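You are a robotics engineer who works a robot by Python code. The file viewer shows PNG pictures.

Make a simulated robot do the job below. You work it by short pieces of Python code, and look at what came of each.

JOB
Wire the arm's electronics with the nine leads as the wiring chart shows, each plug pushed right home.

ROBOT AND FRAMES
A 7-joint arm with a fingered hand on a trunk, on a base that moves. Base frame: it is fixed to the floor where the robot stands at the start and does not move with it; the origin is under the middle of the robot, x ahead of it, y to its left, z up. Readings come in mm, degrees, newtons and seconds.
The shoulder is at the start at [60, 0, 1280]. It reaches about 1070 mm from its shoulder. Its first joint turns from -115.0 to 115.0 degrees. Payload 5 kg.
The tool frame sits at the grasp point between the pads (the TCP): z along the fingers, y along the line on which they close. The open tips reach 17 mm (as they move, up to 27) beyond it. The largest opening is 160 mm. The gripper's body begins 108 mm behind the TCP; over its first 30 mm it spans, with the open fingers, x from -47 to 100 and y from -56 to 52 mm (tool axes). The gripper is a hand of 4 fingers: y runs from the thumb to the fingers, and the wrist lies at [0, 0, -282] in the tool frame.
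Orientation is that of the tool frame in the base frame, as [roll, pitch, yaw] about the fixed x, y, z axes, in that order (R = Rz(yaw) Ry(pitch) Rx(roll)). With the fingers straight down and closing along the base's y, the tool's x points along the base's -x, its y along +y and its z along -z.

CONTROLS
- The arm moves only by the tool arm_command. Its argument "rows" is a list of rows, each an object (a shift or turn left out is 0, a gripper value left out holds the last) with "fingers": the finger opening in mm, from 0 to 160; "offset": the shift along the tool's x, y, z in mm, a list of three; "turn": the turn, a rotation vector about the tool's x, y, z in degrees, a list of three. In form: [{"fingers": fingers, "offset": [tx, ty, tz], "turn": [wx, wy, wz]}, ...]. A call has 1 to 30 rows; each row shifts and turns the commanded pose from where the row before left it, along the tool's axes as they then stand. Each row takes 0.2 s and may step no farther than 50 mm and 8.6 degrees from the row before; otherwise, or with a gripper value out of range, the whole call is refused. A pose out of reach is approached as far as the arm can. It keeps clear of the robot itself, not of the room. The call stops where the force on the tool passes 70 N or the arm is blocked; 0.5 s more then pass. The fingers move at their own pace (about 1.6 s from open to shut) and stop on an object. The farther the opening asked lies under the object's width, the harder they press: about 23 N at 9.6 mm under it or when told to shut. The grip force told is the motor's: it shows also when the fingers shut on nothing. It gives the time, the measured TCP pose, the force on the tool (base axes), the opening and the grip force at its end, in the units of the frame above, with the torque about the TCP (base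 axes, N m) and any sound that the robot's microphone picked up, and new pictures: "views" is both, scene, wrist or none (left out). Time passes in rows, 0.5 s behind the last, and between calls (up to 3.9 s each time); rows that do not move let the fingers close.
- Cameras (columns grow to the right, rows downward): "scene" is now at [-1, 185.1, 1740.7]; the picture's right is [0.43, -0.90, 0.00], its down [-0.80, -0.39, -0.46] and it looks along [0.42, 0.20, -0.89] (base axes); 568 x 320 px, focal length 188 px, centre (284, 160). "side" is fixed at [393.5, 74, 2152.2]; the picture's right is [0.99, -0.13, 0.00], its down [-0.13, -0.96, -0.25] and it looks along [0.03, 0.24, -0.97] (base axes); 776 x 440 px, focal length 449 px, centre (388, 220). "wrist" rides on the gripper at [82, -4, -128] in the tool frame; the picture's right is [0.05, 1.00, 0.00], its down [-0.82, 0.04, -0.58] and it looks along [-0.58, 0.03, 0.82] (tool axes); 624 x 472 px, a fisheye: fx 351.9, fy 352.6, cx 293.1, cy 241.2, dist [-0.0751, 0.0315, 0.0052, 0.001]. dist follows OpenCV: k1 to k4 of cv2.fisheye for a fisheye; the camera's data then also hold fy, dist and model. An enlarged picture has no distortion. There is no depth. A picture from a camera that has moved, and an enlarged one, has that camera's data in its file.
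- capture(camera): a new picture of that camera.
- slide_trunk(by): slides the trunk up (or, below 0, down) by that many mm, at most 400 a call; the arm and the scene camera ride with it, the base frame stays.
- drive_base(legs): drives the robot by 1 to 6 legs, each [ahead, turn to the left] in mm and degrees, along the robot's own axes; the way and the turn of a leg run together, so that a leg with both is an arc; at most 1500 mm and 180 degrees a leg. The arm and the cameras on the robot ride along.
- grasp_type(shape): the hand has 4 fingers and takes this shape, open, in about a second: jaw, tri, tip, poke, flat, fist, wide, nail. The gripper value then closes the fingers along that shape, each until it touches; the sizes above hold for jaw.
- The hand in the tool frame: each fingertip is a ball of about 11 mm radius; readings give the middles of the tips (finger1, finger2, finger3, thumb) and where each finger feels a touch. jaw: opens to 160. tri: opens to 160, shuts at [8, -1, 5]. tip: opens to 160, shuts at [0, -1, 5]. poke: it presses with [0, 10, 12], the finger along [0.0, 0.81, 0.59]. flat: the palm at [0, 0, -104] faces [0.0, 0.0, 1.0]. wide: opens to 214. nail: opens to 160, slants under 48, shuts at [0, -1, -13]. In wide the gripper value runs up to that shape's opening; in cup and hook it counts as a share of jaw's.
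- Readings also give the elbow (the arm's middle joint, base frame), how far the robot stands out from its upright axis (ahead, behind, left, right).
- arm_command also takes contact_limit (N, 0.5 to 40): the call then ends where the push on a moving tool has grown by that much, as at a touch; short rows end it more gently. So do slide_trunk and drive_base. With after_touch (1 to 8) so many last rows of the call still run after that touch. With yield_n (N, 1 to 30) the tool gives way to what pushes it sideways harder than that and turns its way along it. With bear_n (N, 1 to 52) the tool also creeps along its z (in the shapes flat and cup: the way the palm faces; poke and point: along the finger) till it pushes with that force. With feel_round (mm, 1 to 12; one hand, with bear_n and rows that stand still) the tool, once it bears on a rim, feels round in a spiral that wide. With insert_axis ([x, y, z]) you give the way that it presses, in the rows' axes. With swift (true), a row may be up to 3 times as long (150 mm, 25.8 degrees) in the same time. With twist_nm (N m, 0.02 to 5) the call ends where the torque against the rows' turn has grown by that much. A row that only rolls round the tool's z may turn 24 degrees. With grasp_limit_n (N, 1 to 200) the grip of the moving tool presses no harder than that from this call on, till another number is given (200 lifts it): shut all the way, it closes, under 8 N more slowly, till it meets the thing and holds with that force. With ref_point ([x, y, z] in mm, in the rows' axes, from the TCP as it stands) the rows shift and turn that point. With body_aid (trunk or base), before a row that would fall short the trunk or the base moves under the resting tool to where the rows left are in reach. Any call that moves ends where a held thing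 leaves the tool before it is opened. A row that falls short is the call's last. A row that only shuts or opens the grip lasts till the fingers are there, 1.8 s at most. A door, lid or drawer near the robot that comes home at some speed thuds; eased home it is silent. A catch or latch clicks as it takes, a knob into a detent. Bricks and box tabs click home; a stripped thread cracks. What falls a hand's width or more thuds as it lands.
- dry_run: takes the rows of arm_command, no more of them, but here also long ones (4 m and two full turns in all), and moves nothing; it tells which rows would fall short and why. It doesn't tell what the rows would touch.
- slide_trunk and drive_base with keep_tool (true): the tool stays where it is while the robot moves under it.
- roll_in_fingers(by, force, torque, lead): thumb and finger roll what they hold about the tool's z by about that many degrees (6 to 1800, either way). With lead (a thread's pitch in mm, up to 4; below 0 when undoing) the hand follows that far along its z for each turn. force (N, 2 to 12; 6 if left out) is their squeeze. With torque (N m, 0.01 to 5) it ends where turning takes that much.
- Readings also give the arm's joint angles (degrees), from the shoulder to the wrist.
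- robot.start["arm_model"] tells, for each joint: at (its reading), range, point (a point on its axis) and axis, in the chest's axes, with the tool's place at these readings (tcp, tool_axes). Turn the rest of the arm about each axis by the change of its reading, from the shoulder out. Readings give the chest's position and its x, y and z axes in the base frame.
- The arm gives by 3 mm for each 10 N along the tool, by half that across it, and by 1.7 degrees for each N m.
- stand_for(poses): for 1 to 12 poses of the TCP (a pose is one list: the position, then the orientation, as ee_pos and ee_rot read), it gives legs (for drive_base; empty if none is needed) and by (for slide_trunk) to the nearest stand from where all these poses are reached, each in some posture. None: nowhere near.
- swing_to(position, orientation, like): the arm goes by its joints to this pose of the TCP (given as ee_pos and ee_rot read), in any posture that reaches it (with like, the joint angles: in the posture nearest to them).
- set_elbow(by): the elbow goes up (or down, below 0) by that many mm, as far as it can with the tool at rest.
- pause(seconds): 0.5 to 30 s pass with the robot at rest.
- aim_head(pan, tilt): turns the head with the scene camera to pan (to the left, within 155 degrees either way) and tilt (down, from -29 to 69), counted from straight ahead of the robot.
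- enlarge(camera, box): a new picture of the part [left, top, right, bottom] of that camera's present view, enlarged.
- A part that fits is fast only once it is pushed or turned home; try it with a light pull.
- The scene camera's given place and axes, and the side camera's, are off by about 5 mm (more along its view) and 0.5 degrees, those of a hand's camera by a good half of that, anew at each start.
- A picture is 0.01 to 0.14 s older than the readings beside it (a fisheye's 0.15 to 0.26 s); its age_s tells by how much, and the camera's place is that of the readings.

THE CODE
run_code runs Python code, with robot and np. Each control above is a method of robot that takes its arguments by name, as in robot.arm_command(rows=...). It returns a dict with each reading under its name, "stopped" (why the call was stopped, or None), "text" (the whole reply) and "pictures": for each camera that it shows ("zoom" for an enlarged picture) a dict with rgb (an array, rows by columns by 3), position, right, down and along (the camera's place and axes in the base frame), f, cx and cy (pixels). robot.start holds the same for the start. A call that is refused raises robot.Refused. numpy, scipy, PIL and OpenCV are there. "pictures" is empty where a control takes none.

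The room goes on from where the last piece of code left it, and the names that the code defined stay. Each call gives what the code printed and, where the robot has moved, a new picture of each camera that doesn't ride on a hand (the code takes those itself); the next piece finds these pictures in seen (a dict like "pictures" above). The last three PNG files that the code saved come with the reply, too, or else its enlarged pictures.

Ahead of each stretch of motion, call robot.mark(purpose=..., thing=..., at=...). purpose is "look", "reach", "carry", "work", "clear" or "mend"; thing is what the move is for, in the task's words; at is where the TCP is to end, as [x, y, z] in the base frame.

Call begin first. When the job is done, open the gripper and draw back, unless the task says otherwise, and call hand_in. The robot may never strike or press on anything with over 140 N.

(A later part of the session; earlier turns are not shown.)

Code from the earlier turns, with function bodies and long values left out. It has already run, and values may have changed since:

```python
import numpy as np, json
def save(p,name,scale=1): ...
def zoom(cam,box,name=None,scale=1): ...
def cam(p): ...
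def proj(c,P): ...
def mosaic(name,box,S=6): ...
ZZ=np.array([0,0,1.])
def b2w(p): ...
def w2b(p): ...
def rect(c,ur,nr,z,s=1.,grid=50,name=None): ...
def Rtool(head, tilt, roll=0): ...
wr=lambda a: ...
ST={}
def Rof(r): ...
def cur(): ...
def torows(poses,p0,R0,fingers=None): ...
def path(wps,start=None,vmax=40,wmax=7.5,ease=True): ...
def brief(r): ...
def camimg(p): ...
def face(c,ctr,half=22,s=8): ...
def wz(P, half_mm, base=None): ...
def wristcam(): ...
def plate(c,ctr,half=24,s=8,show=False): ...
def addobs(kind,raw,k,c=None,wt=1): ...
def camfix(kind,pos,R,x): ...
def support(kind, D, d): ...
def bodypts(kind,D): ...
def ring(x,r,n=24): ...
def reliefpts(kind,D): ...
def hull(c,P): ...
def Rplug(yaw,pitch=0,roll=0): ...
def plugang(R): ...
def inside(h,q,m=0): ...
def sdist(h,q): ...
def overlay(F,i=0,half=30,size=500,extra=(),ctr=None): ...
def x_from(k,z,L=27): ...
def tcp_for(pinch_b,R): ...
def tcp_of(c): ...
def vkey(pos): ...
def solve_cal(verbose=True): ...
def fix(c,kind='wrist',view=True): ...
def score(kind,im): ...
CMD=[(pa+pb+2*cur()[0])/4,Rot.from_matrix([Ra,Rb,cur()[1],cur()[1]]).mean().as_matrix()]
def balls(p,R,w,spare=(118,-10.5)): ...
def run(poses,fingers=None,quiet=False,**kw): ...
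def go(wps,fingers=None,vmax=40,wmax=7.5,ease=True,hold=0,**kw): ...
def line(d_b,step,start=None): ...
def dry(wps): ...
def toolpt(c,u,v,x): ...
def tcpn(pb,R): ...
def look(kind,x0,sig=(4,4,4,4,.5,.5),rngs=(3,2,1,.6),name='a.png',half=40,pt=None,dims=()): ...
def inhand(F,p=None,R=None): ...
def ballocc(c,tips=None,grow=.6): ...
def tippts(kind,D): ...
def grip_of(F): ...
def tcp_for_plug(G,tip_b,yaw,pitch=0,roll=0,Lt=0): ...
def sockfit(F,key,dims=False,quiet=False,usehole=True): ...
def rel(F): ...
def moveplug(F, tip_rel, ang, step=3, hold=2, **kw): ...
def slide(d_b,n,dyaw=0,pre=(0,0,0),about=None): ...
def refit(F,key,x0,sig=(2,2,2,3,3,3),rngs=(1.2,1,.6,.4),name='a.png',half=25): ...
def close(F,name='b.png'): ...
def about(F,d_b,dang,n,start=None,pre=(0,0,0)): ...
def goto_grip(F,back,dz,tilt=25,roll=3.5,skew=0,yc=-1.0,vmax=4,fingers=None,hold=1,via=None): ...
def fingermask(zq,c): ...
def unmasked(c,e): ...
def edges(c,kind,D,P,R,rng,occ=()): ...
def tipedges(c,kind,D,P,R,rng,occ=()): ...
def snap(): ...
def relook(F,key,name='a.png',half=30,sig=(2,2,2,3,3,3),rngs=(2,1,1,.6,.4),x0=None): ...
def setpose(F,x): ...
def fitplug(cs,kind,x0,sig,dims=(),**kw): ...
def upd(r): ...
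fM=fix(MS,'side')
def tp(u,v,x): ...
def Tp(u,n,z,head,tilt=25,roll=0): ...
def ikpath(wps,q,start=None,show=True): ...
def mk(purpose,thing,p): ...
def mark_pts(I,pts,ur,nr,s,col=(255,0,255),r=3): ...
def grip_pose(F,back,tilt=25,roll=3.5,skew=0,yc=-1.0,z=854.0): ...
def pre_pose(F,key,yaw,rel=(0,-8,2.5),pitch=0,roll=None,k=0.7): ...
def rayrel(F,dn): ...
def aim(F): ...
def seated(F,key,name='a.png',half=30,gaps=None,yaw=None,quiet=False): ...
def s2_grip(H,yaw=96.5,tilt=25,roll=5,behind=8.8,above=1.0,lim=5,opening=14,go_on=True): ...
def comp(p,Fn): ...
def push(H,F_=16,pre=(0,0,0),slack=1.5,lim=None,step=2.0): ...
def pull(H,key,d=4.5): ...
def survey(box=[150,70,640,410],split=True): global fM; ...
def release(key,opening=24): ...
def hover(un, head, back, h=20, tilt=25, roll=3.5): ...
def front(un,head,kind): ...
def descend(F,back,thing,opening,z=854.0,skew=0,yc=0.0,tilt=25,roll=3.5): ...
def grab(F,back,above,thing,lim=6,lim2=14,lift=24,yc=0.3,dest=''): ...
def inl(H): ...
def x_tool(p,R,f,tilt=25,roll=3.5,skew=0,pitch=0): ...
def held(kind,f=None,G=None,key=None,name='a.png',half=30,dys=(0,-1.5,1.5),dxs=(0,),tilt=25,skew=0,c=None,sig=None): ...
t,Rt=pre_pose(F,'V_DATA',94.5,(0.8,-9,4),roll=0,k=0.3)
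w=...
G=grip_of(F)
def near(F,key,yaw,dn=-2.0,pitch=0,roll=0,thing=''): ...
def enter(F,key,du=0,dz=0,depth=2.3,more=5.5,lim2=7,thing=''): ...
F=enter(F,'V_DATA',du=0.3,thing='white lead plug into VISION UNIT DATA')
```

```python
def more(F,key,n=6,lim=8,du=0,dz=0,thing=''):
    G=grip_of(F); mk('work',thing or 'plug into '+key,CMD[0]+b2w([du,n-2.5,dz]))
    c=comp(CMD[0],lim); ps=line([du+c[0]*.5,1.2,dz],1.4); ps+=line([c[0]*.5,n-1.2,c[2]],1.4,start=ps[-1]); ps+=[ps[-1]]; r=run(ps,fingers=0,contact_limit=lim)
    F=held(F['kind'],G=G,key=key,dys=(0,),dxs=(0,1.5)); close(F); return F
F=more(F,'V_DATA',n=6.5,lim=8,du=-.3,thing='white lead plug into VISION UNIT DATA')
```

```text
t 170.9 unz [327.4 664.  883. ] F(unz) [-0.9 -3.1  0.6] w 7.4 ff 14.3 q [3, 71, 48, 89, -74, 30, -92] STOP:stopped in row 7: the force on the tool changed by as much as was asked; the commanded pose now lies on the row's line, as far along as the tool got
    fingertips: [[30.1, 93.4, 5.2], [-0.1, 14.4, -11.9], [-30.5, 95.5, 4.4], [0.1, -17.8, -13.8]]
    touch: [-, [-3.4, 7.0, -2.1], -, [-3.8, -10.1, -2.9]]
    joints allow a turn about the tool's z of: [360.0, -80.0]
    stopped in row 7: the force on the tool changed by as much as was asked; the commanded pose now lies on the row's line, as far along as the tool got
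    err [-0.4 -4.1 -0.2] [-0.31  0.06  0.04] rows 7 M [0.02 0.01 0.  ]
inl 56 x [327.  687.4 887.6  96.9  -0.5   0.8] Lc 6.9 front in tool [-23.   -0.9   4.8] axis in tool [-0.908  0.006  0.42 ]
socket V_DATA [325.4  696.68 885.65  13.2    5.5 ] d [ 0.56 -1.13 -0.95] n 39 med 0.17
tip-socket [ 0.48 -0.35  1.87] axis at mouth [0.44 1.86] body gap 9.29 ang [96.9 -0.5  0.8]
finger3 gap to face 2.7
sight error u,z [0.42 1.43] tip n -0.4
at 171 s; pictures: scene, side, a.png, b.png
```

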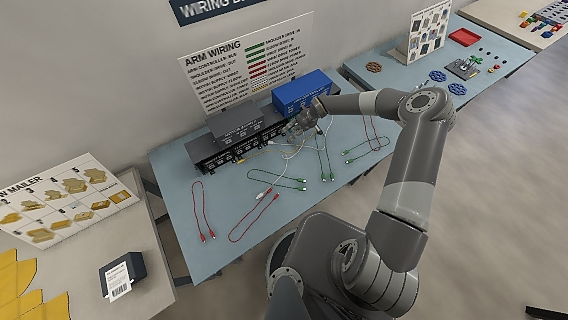

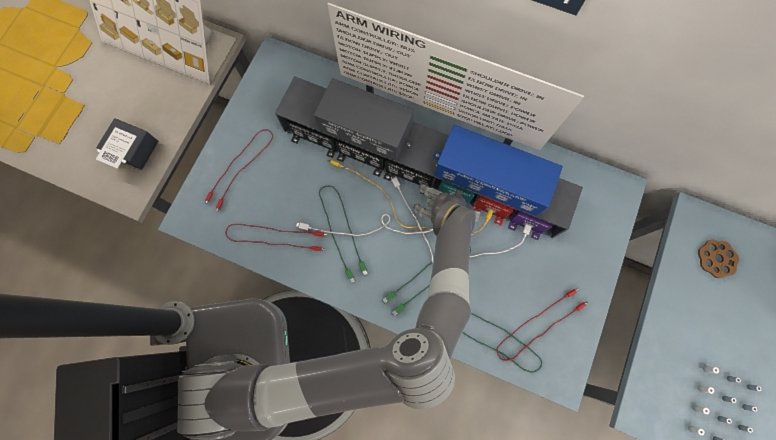

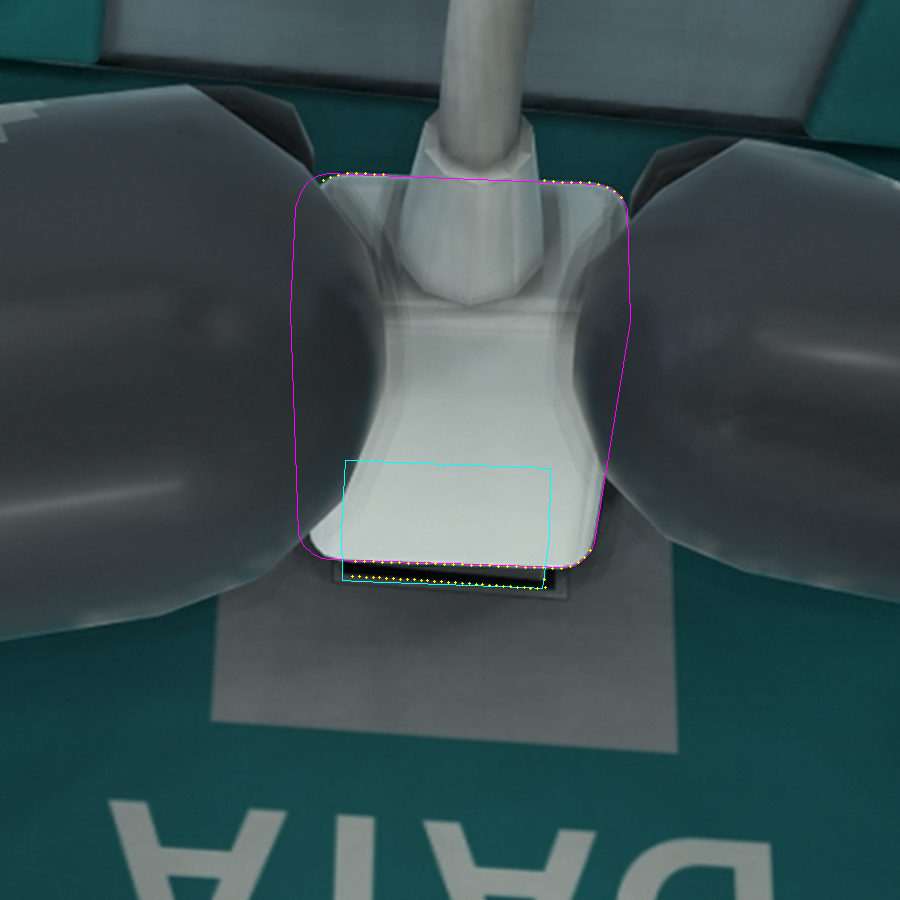

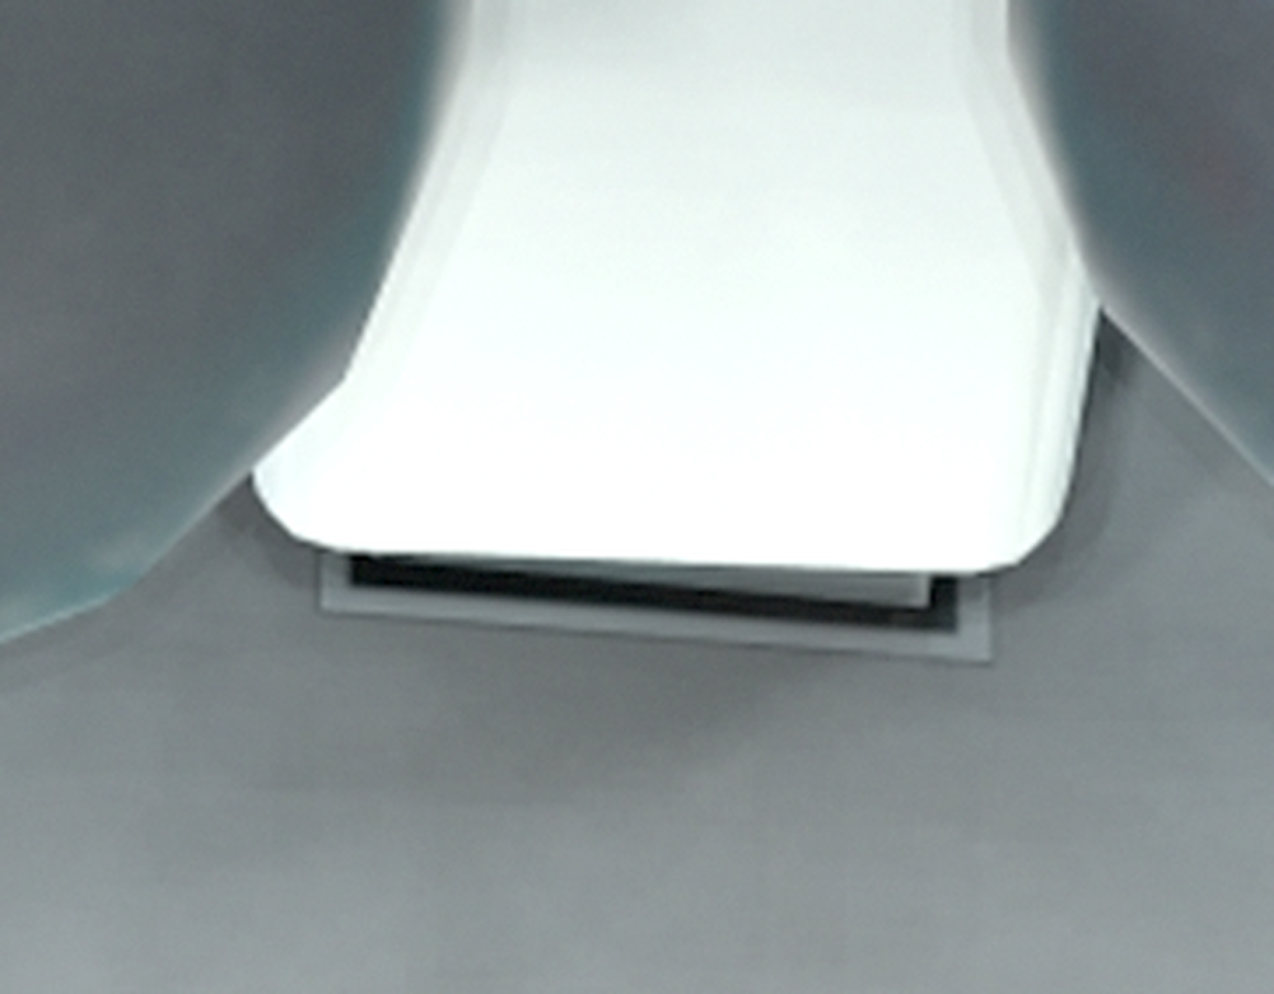

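```python
def s2_back(H,key,opening,yaw=96,tilt=25,roll=5,behind=12.5,above=1.5,droop=5,pyaw=93,thing=''):
    p,R=H['tcp']; gap=H['S'][1]-w2b(H['P'])[1]; a=w2b(Rplug(pyaw,droop,0)[:,0]); b=b2w(H['S']-a*(gap+H['D']['L']+behind))
    Rg=Rtool(yaw,tilt,roll); dR=Rg@CMD[1].T; sh=w2b(b+ZZ*above-dR@R@np.array([0,0.7,-12.8])-p); print('back by',sh.round(1))
    p0,R0=CMD; mk('work',(thing or 'plug in '+key)+', new hold behind it',p0+b2w(sh))
    ps=[(p0,R0)]+path([(p0+b2w(sh*[.5,.55,.2]),R0),(p0+b2w(sh),Rg)],tuple(CMD),5,3,False); ps+=[ps[-1]]*2
    r=run(ps,fingers=opening,grasp_limit_n=200)
    G=seated(H,key,yaw=pyaw,gaps=(max(.3,gap-1.5),gap,gap+1.5)); close(G); return G
H=seated(F,'V_DATA',gaps=(3.5,5,6.5),name='c.png')
H=s2_back(H,'V_DATA',22,thing='white lead plug in VISION UNIT DATA')
```

```text
inliers 45 front in tool [-26.5  -0.6   8.9] rear in tool [-0.9 -0.6 -1.5]
tip-socket [-0.39  4.38  0.15] axis at mouth [ 0.12 -0.03] body gap 4.55 ang [96.7  2.4  0.7]
finger3 gap to face 2.8
back by [ -1.8  -6.9 -10.9]
t 173.2 unz [327.1 658.1 871.5] F(unz) [ 0.  -0.8 -0.3] w 21.8 ff 0.1 q [6, 74, 50, 88, -71, 31, -97] 
    mean force: [0.26, -0.42, -0.3]
    fingertips: [[30.3, 124.1, -15.8], [-0.3, 22.2, -11.4], [-30.3, 124.9, -15.1], [-0.3, -24.1, -12.9]]
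    joints allow a turn about the tool's z of: [360.0, -70.0]
    err [ 1.5  1.  -0.6] [ 0.31 -0.08  0.1 ] rows 6 M [ 0.01 -0.01  0.  ]
inliers 127 front in tool [-36.3  -1.7   1.2] rear in tool [-10.9  -1.8  -9.6]
tip-socket [-0.41  4.8  -0.03] axis at mouth [ 0.1  -0.21] body gap 4.14 ang [96.1  2.2  0.3]
finger3 gap to face 18.7
at 173 s; pictures: scene, side, c.png, a.png, b.png
```

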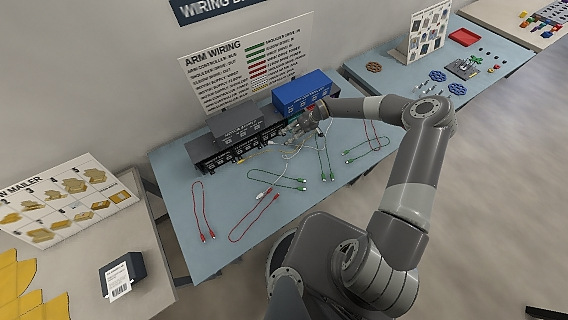

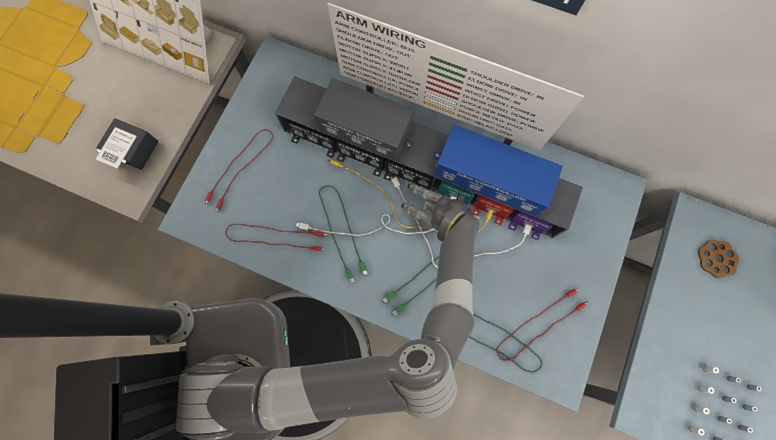

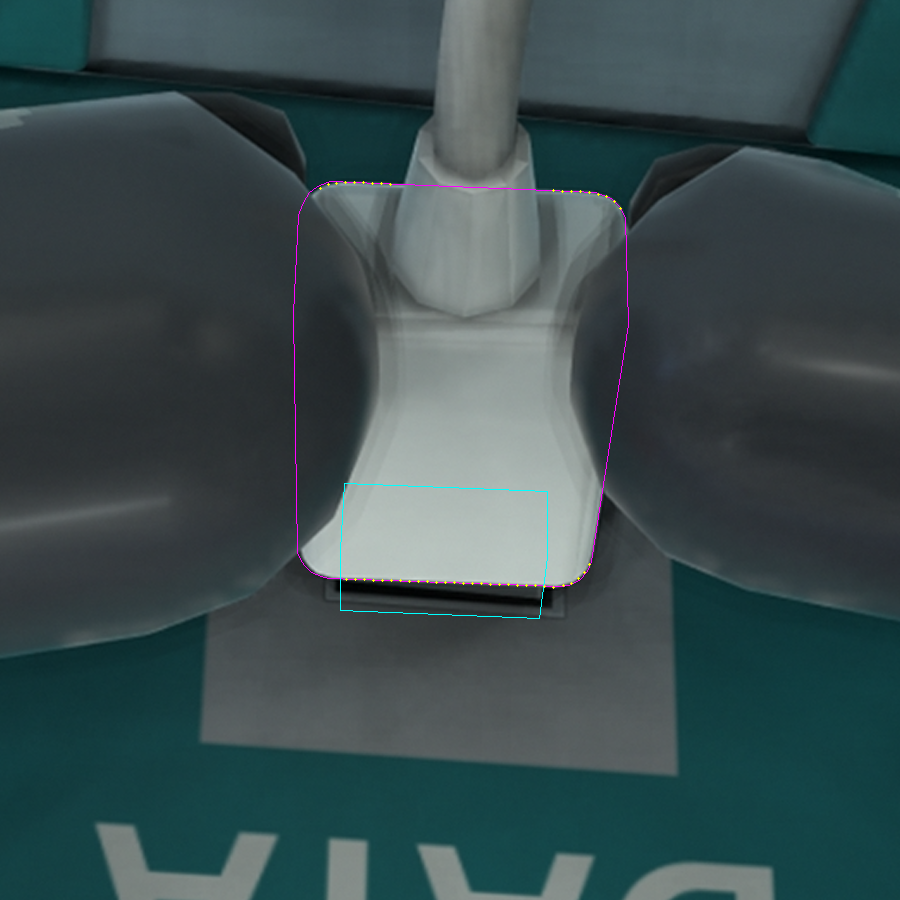

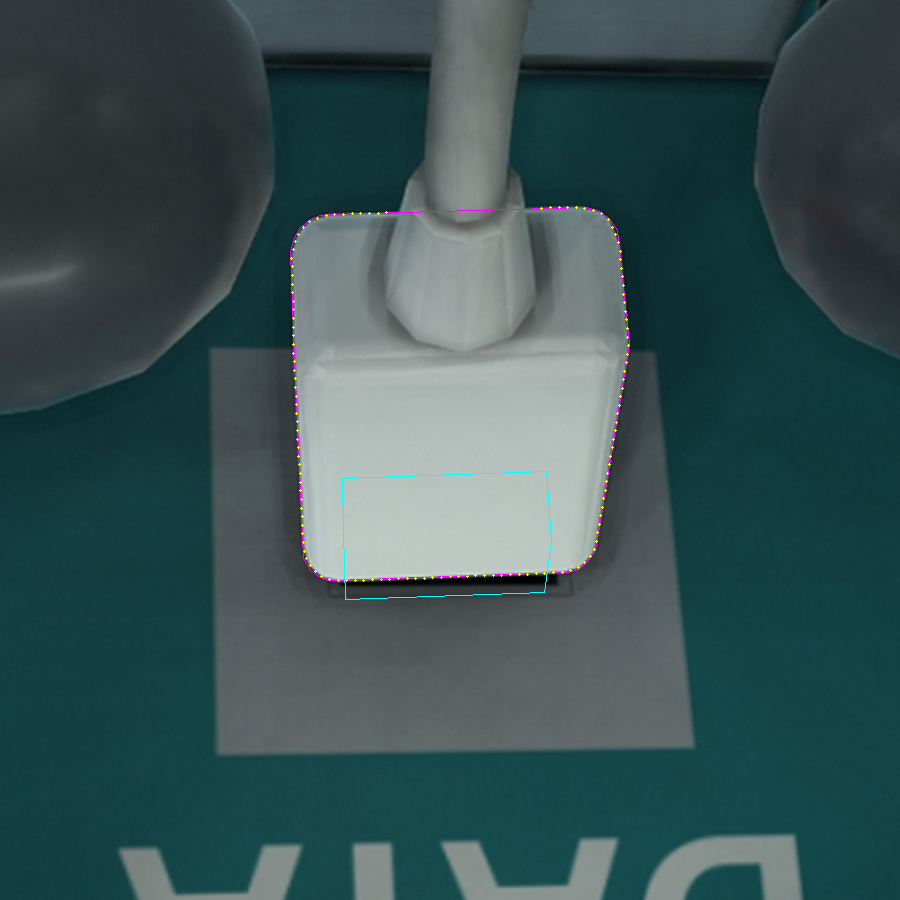

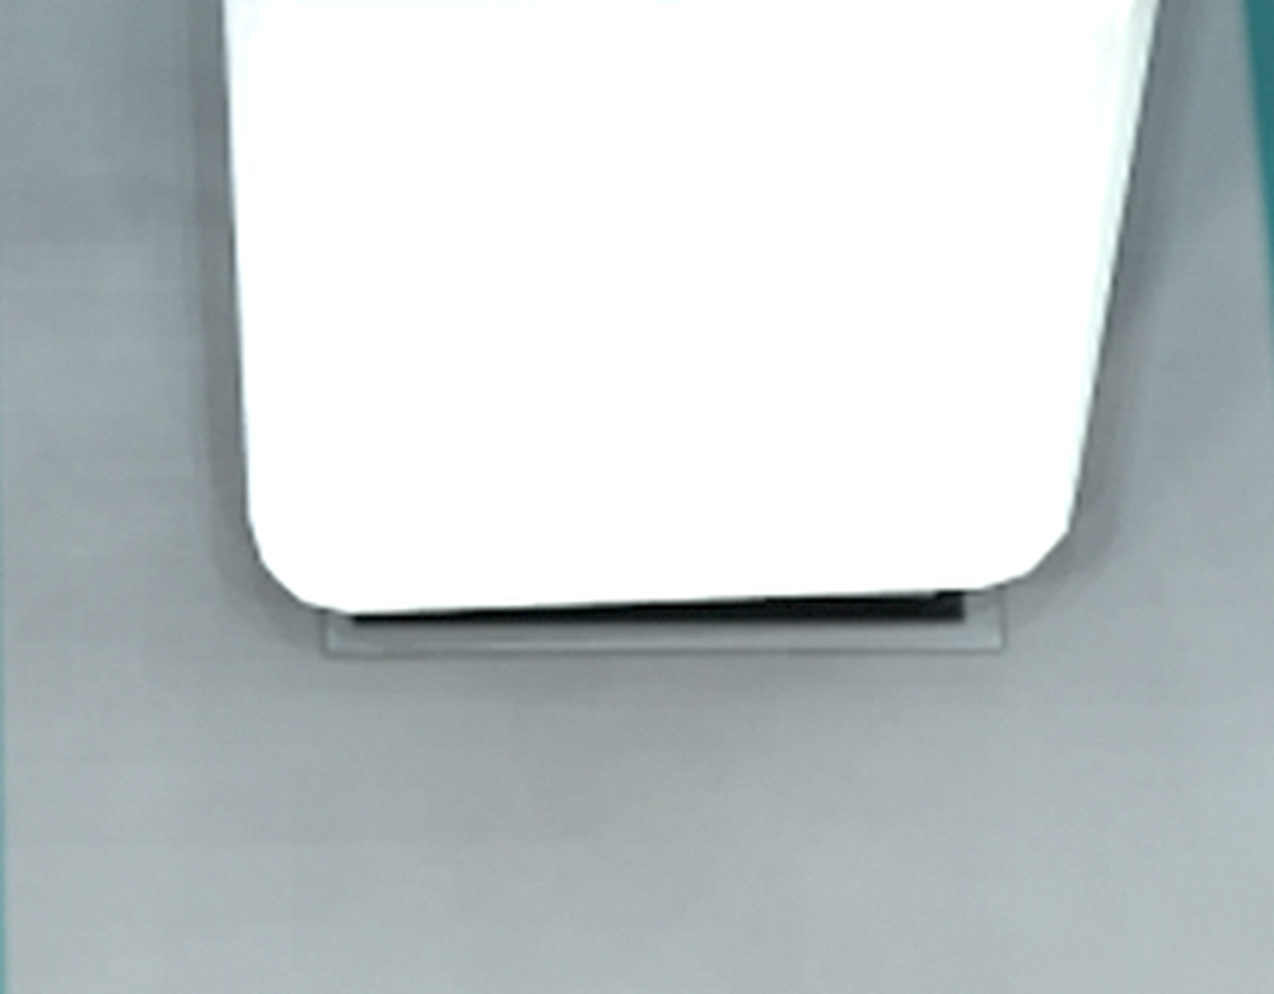

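```python
BM=np.array([0,-1.5,-12.8])
def s2_push(H,key,behind=11.5,above=0.5,lim=5,F_=16,slack=1.5,thing='',yaw=None,tilt=25,roll=5,opening=None):
    p,R=H['tcp']; Rg=CMD[1] if yaw is None else Rtool(yaw,tilt,roll); b=H['P']-H['R'][:,0]*(H['D']['L']+behind); gap=H['S'][1]-w2b(H['P'])[1]
    dR=Rg@CMD[1].T; sh=b+ZZ*above-dR@R@BM-p; a=w2b(b)-H['S']; d=np.array([-a[0]+0.008*(-a[1]),0,-a[2]+.4]); print('shift',w2b(sh).round(1),'straighten',d.round(1),'gap %.1f'%gap)
    mk('work',(thing or 'plug in '+key)+', pressed home',CMD[0]+sh+b2w(d+[0,gap+slack,0]))
    if np.linalg.norm(sh)>1.0 or yaw is not None: r=run(path([(CMD[0]+sh,Rg)],tuple(CMD),3.5,2,False),fingers=opening,quiet=True)
    r=run([tuple(CMD)],fingers=0,grasp_limit_n=lim,quiet=True); print('grip',r['gripper_width'],r['finger_force'],r['fingertips'][1::2],r.get('touch'))
    c=comp(CMD[0],F_); ps=line(d+[0,slack*.7,0],2.2); ps+=line([0,slack*.3,0]+c*.45,2,start=ps[-1]); ps+=line([0,gap,0]+c*.55,2,start=ps[-1]); ps+=[ps[-1]]
    r=run(ps,fingers=0,contact_limit=F_+3)
    G=seated(H,key,yaw=90.5,gaps=(0.3,2.5,5)); close(G); G['snap']='snap' in r['text']; return G
H=s2_push(H,'V_DATA',thing='white lead plug in VISION UNIT DATA')
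```

```text
shift [ 0.4 -0.2  1.8] straighten [-4.3  0.   2.3] gap 4.1
grip 0.3 5.0 [[0.1, 10.2, -11.5], [0.4, -12.9, -14.2]] [None, [-2.5, 0.5, -9.8], None, [-2.6, -4.4, -10.7]]
t 177.6 unz [322.1 663.9 876.1] F(unz) [  2.4 -10.5   0.2] w 0.4 ff 4.9 q [5, 74, 50, 88, -71, 32, -96] 
    fingertips: [[29.9, 101.7, 1.8], [0.8, 9.5, -12.0], [-30.0, 101.3, 1.8], [0.4, -12.9, -14.2]]
    touch: [-, [-1.8, 1.7, -11.5], -, [-7.6, -9.8, -8.5]]
    joints allow a turn about the tool's z of: [360.0, -70.0]
    heard: snap
    err [ 2.1 -3.8 -0.8] [ 0.3   0.01 -0.26] rows 10 M [ 0.09 -0.01 -0.1 ]
inliers 60 front in tool [-33.5  -4.4   4.5] rear in tool [-8.7 -1.2 -7.3]
tip-socket [-0.15  8.04  0.  ] axis at mouth [-0.22  0.15] body gap 0.96 ang [89.5 -1.1 -0.9]
finger3 gap to face 5.1
at 178 s; pictures: scene, side, a.png, b.png
```

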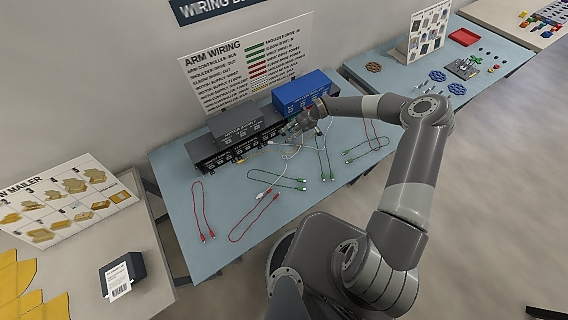

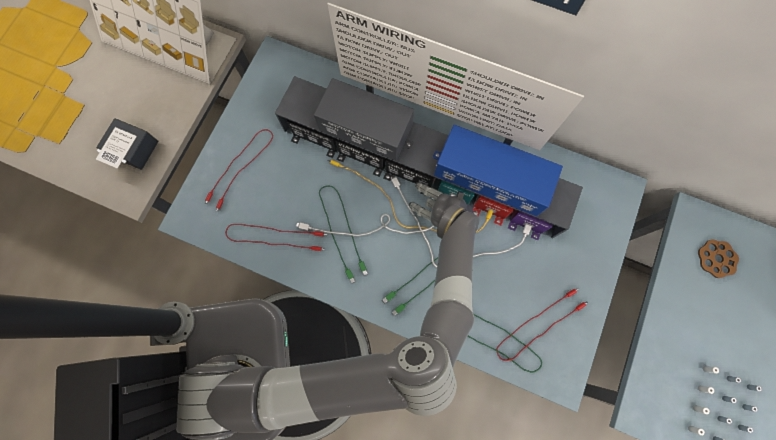

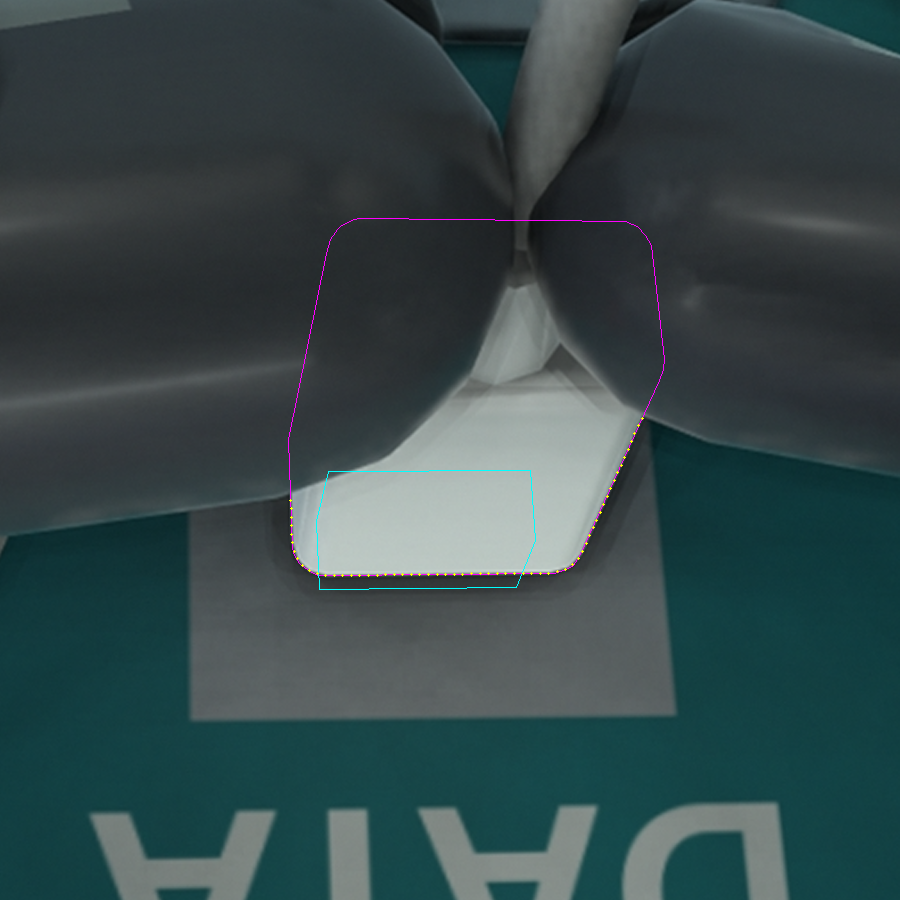

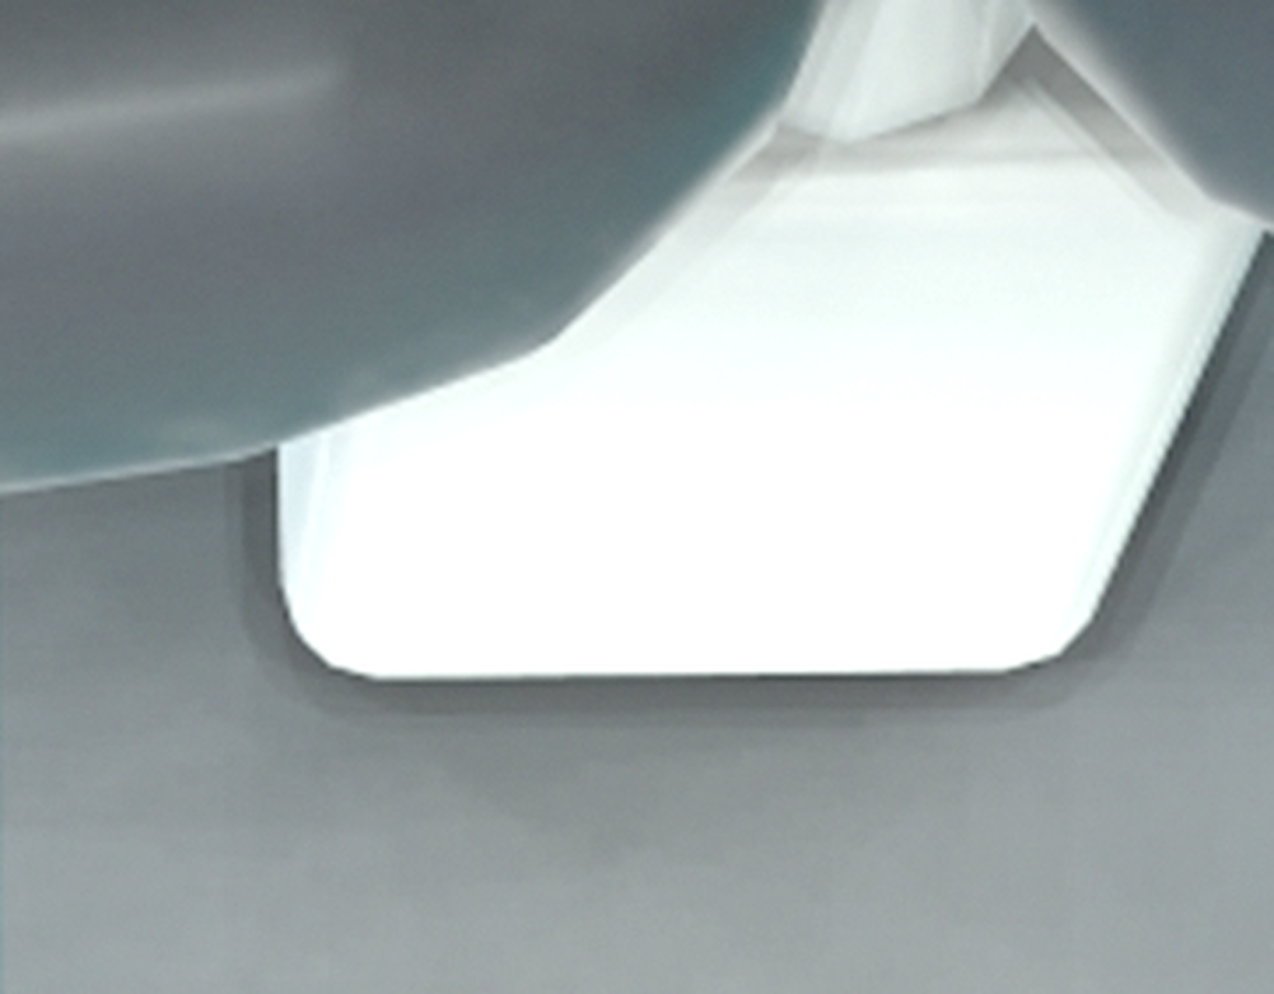

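```python
mk('work','white lead plug in VISION UNIT DATA, pressed home',CMD[0]+b2w([0,.5,0]))
ps=line([-.3,2.6,0.1],1.3); ps+=[ps[-1]]; r=run(ps,fingers=0,contact_limit=9)
for k in range(2): H=seated(H,'V_DATA',yaw=90.5,gaps=(0.3,2.5),name='c.png')
H=pull(H,'V_DATA'); H=seated(H,'V_DATA',yaw=90.5,gaps=(0.3,2.5))
```

```text
t 178.6 unz [322.8 663.5 876.3] F(unz) [  1.8 -14.2  -0.6] w 0.9 ff 5.4 q [5, 74, 50, 88, -71, 32, -96] 
    fingertips: [[29.9, 101.7, 1.8], [0.8, 9.5, -12.0], [-30.0, 101.3, 1.8], [0.4, -12.9, -14.2]]
    touch: [-, [-1.7, 1.1, -10.4], -, [-8.0, -10.3, -8.7]]
    joints allow a turn about the tool's z of: [360.0, -70.0]
    err [ 3.  -6.8 -0.7] [ 0.2  -0.   -0.26] rows 4 M [ 0.1  -0.01 -0.16]
inliers 61 front in tool [-33.5  -4.6   3.5] rear in tool [-8.5 -1.3 -7.7]
tip-socket [-0.1   9.53  0.17] axis at mouth [-0.29  0.12] body gap -0.53 ang [88.9  0.3 -1.6]
finger3 gap to face 3.2
inliers 61 front in tool [-33.5  -4.6   3.5] rear in tool [-8.5 -1.2 -7.6]
tip-socket [-0.06  9.55  0.21] axis at mouth [-0.27  0.13] body gap -0.55 ang [88.7  0.5 -1.7]
finger3 gap to face 3.2
t 180.1 unz [323.6 661.5 875.9] F(unz) [ 0.1  4.4 -0.6] w 0.0 ff 5.2 q [6, 74, 50, 88, -70, 32, -97] 
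    mean force: [2.03, 3.42, -0.55]
    fingertips: [[30.2, 104.3, -0.3], [0.1, 8.8, -10.8], [-29.6, 103.4, 0.2], [0.0, -14.2, -13.4]]
    touch: [-, [-4.2, 0.3, -9.4], -, [-2.8, -4.8, -9.8]]
    joints allow a turn about the tool's z of: [360.0, -70.0]
    err [ 1.4  2.5 -0.7] [0.09 0.17 0.03] rows 5 M [-0.02 -0.01  0.03]
inliers 65 front in tool [-35.7  -5.2   5.5] rear in tool [-10.7  -1.6  -5.4]
tip-socket [-0.06  9.47  0.23] axis at mouth [-0.28  0.1 ] body gap -0.48 ang [88.7  0.8 -1.4]
finger3 gap to face 7.9
inliers 65 front in tool [-35.8  -5.2   5.5] rear in tool [-10.7  -1.6  -5.4]
tip-socket [-0.06  9.51  0.24] axis at mouth [-0.28  0.09] body gap -0.51 ang [88.6  0.9 -1.4]
finger3 gap to face 7.9
at 180 s; pictures: scene, side, c.png, a.png
```

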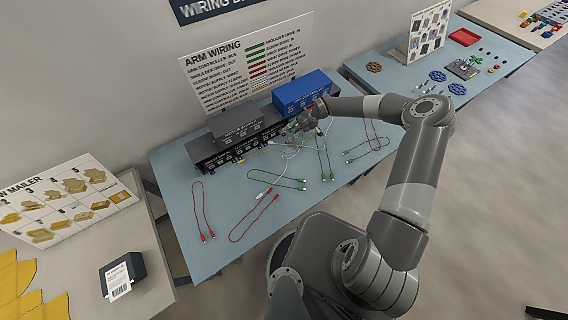

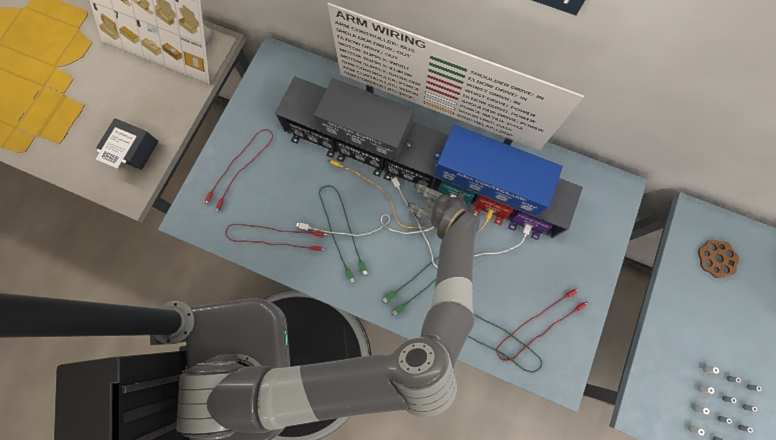

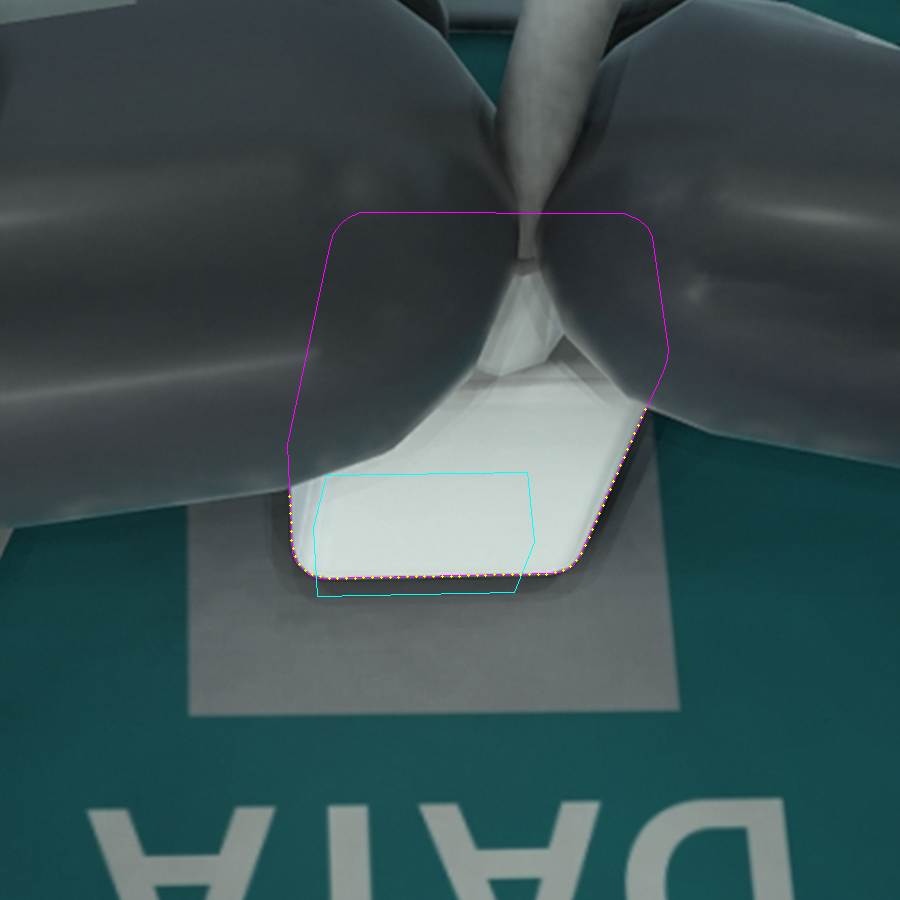

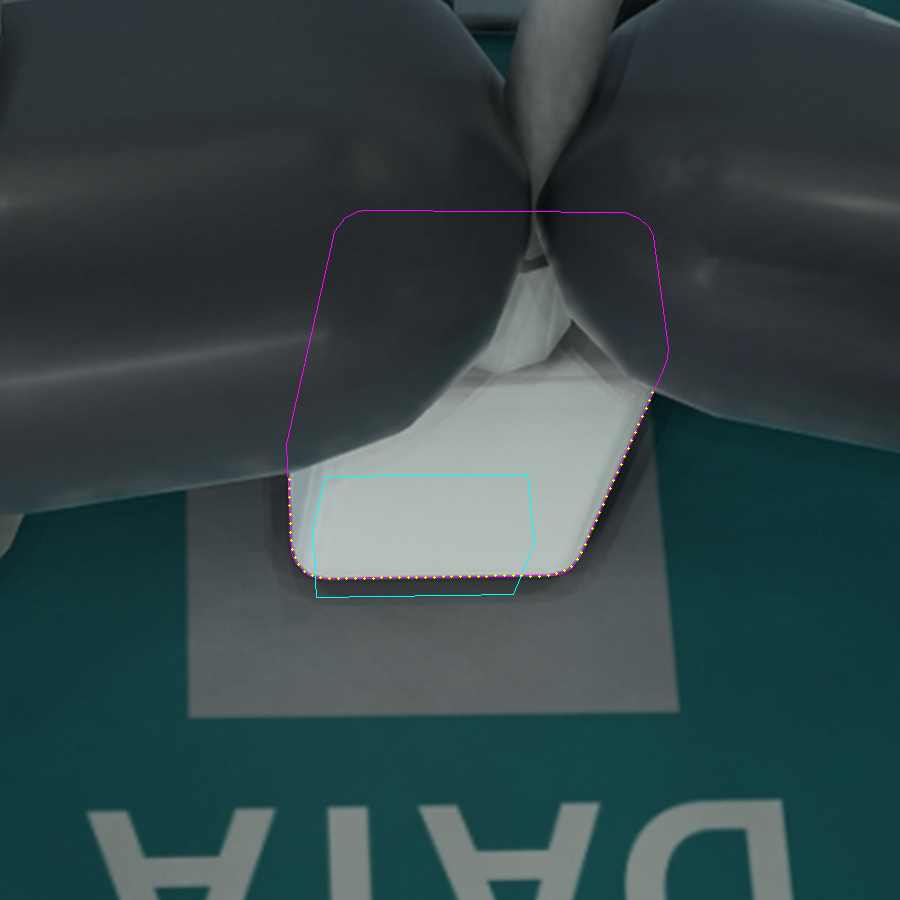

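```python
def survey(box=[150,70,640,410],views=((-450,300),(100,850)),nr=(260,800)):
    global fM
    fM=fix(mosaic('side',box,S=4),'side')
    for v,nm in zip(views,('b.png','c.png')): rect(fM,v,nr,857,1.8,50,nm)
survey(views=((-400,350),))
def spot(u,n,half=60,name='a.png',s=7,z=857):
    x,y=proj(fix(cam(seen['side']),'side'),b2w([u,n,z])); h=half*.42; zc=camimg(zoom('side',[x-h,y-h,x+h,y+h])); zc=fix(zc,'side')
    rect(zc,(u-half,u+half),(n-half,n+half),z,s,10,name); return zc
zc=spot(-30,440,70)
```

```text
at 180 s; pictures: b.png, a.png
```

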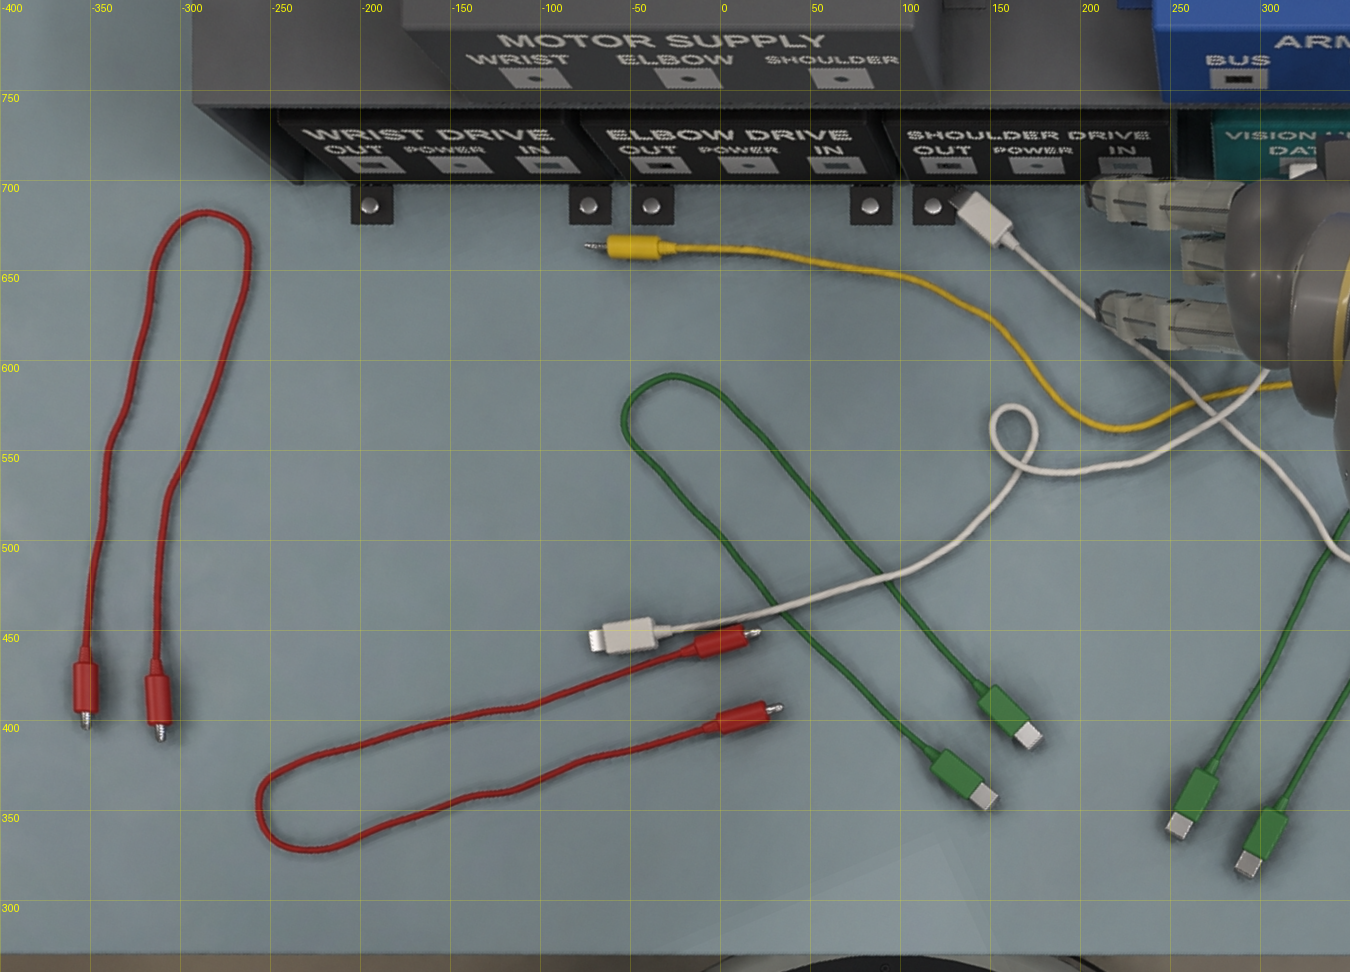

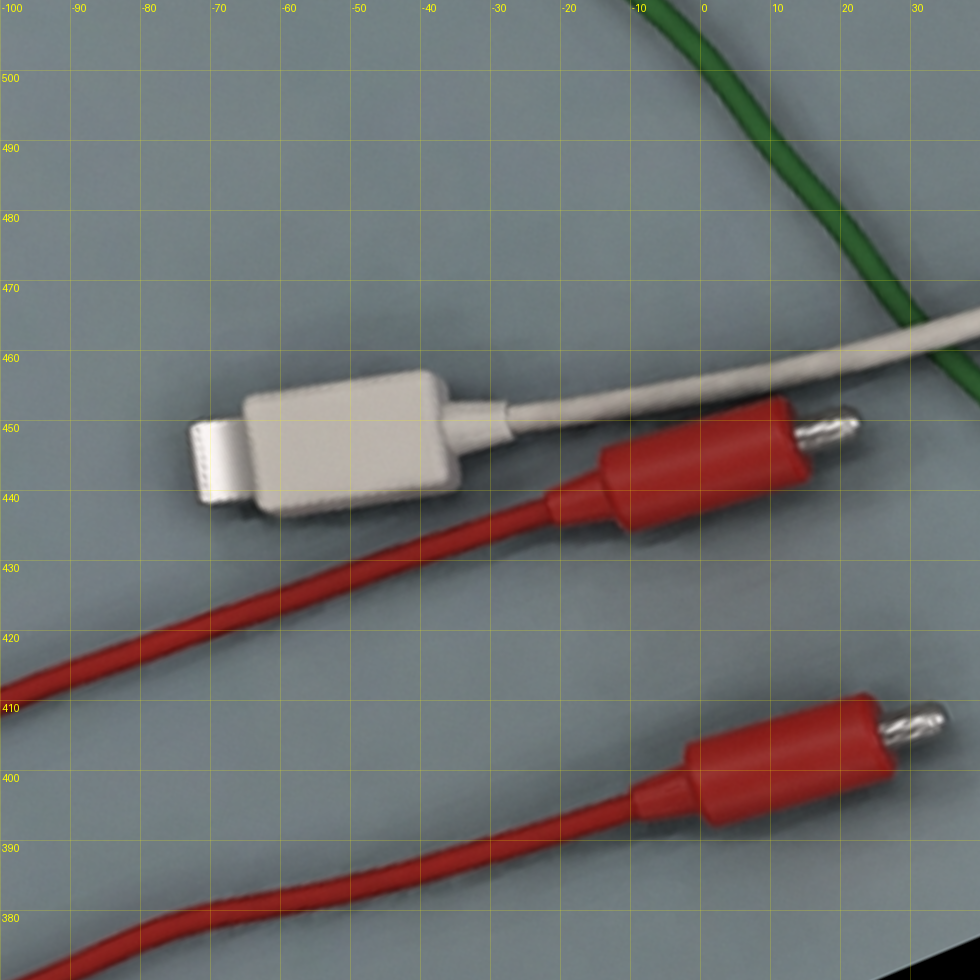

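```python
release('VISION UNIT DATA',25)
hv=hover((-50,447),184,17)
w=[Tp(270,590,930,105,25,4),Tp(80,500,940,150,25,3.5),Tp(-30,452,905,180,25,3.5),hv]
dry(w+[(hv[0]-ZZ*20,Rtool(192,25,3.5))])
mk('reach','white lead plug (vision, second end)',hv[0])
r=go(w,fingers=25,vmax=42,wmax=7.5,hold=2)
F=look('W',front((-50,447),188,'W'),sig=(4,4,.4,4,.5,.5),pt=cur()[1].T@(b2w([-48,447,856])-cur()[0])); save(ST['cam'],'b.png',1.6)
```

```text
every row is in reach

t 186.4 unz [-46.4 447.4 874. ] F(unz) [-0.8 -0.2  0.3] w 24.0 ff 0.1 q [-6, 75, 58, 119, -77, 44, -151] 
    mean force: [-0.48, -0.07, -0.51]
    fingertips: [[29.5, 124.2, -14.6], [0.1, 22.9, -12.3], [-29.6, 122.6, -12.7], [0.1, -24.6, -14.0]]
    joints allow a turn about the tool's z of: [360.0, -20.0]
    err [-1.4  0.1  0. ] [ 0.05  0.05 -0.17] rows 17 M [ 0.01 -0.05  0.01]
W fit [-63.45 445.03 857.02 188.44  -0.23  -0.11] sd [0.25 0.06 0.17 0.14 0.21 0.36] n 173 med 0.45
tcp cam [-45.6 448.9 874.4] front in tool [-8.9  1.6 23.5] axis in tool [-0.9    0.077  0.429]
at 186 s; pictures: scene, side, a.png, b.png
```

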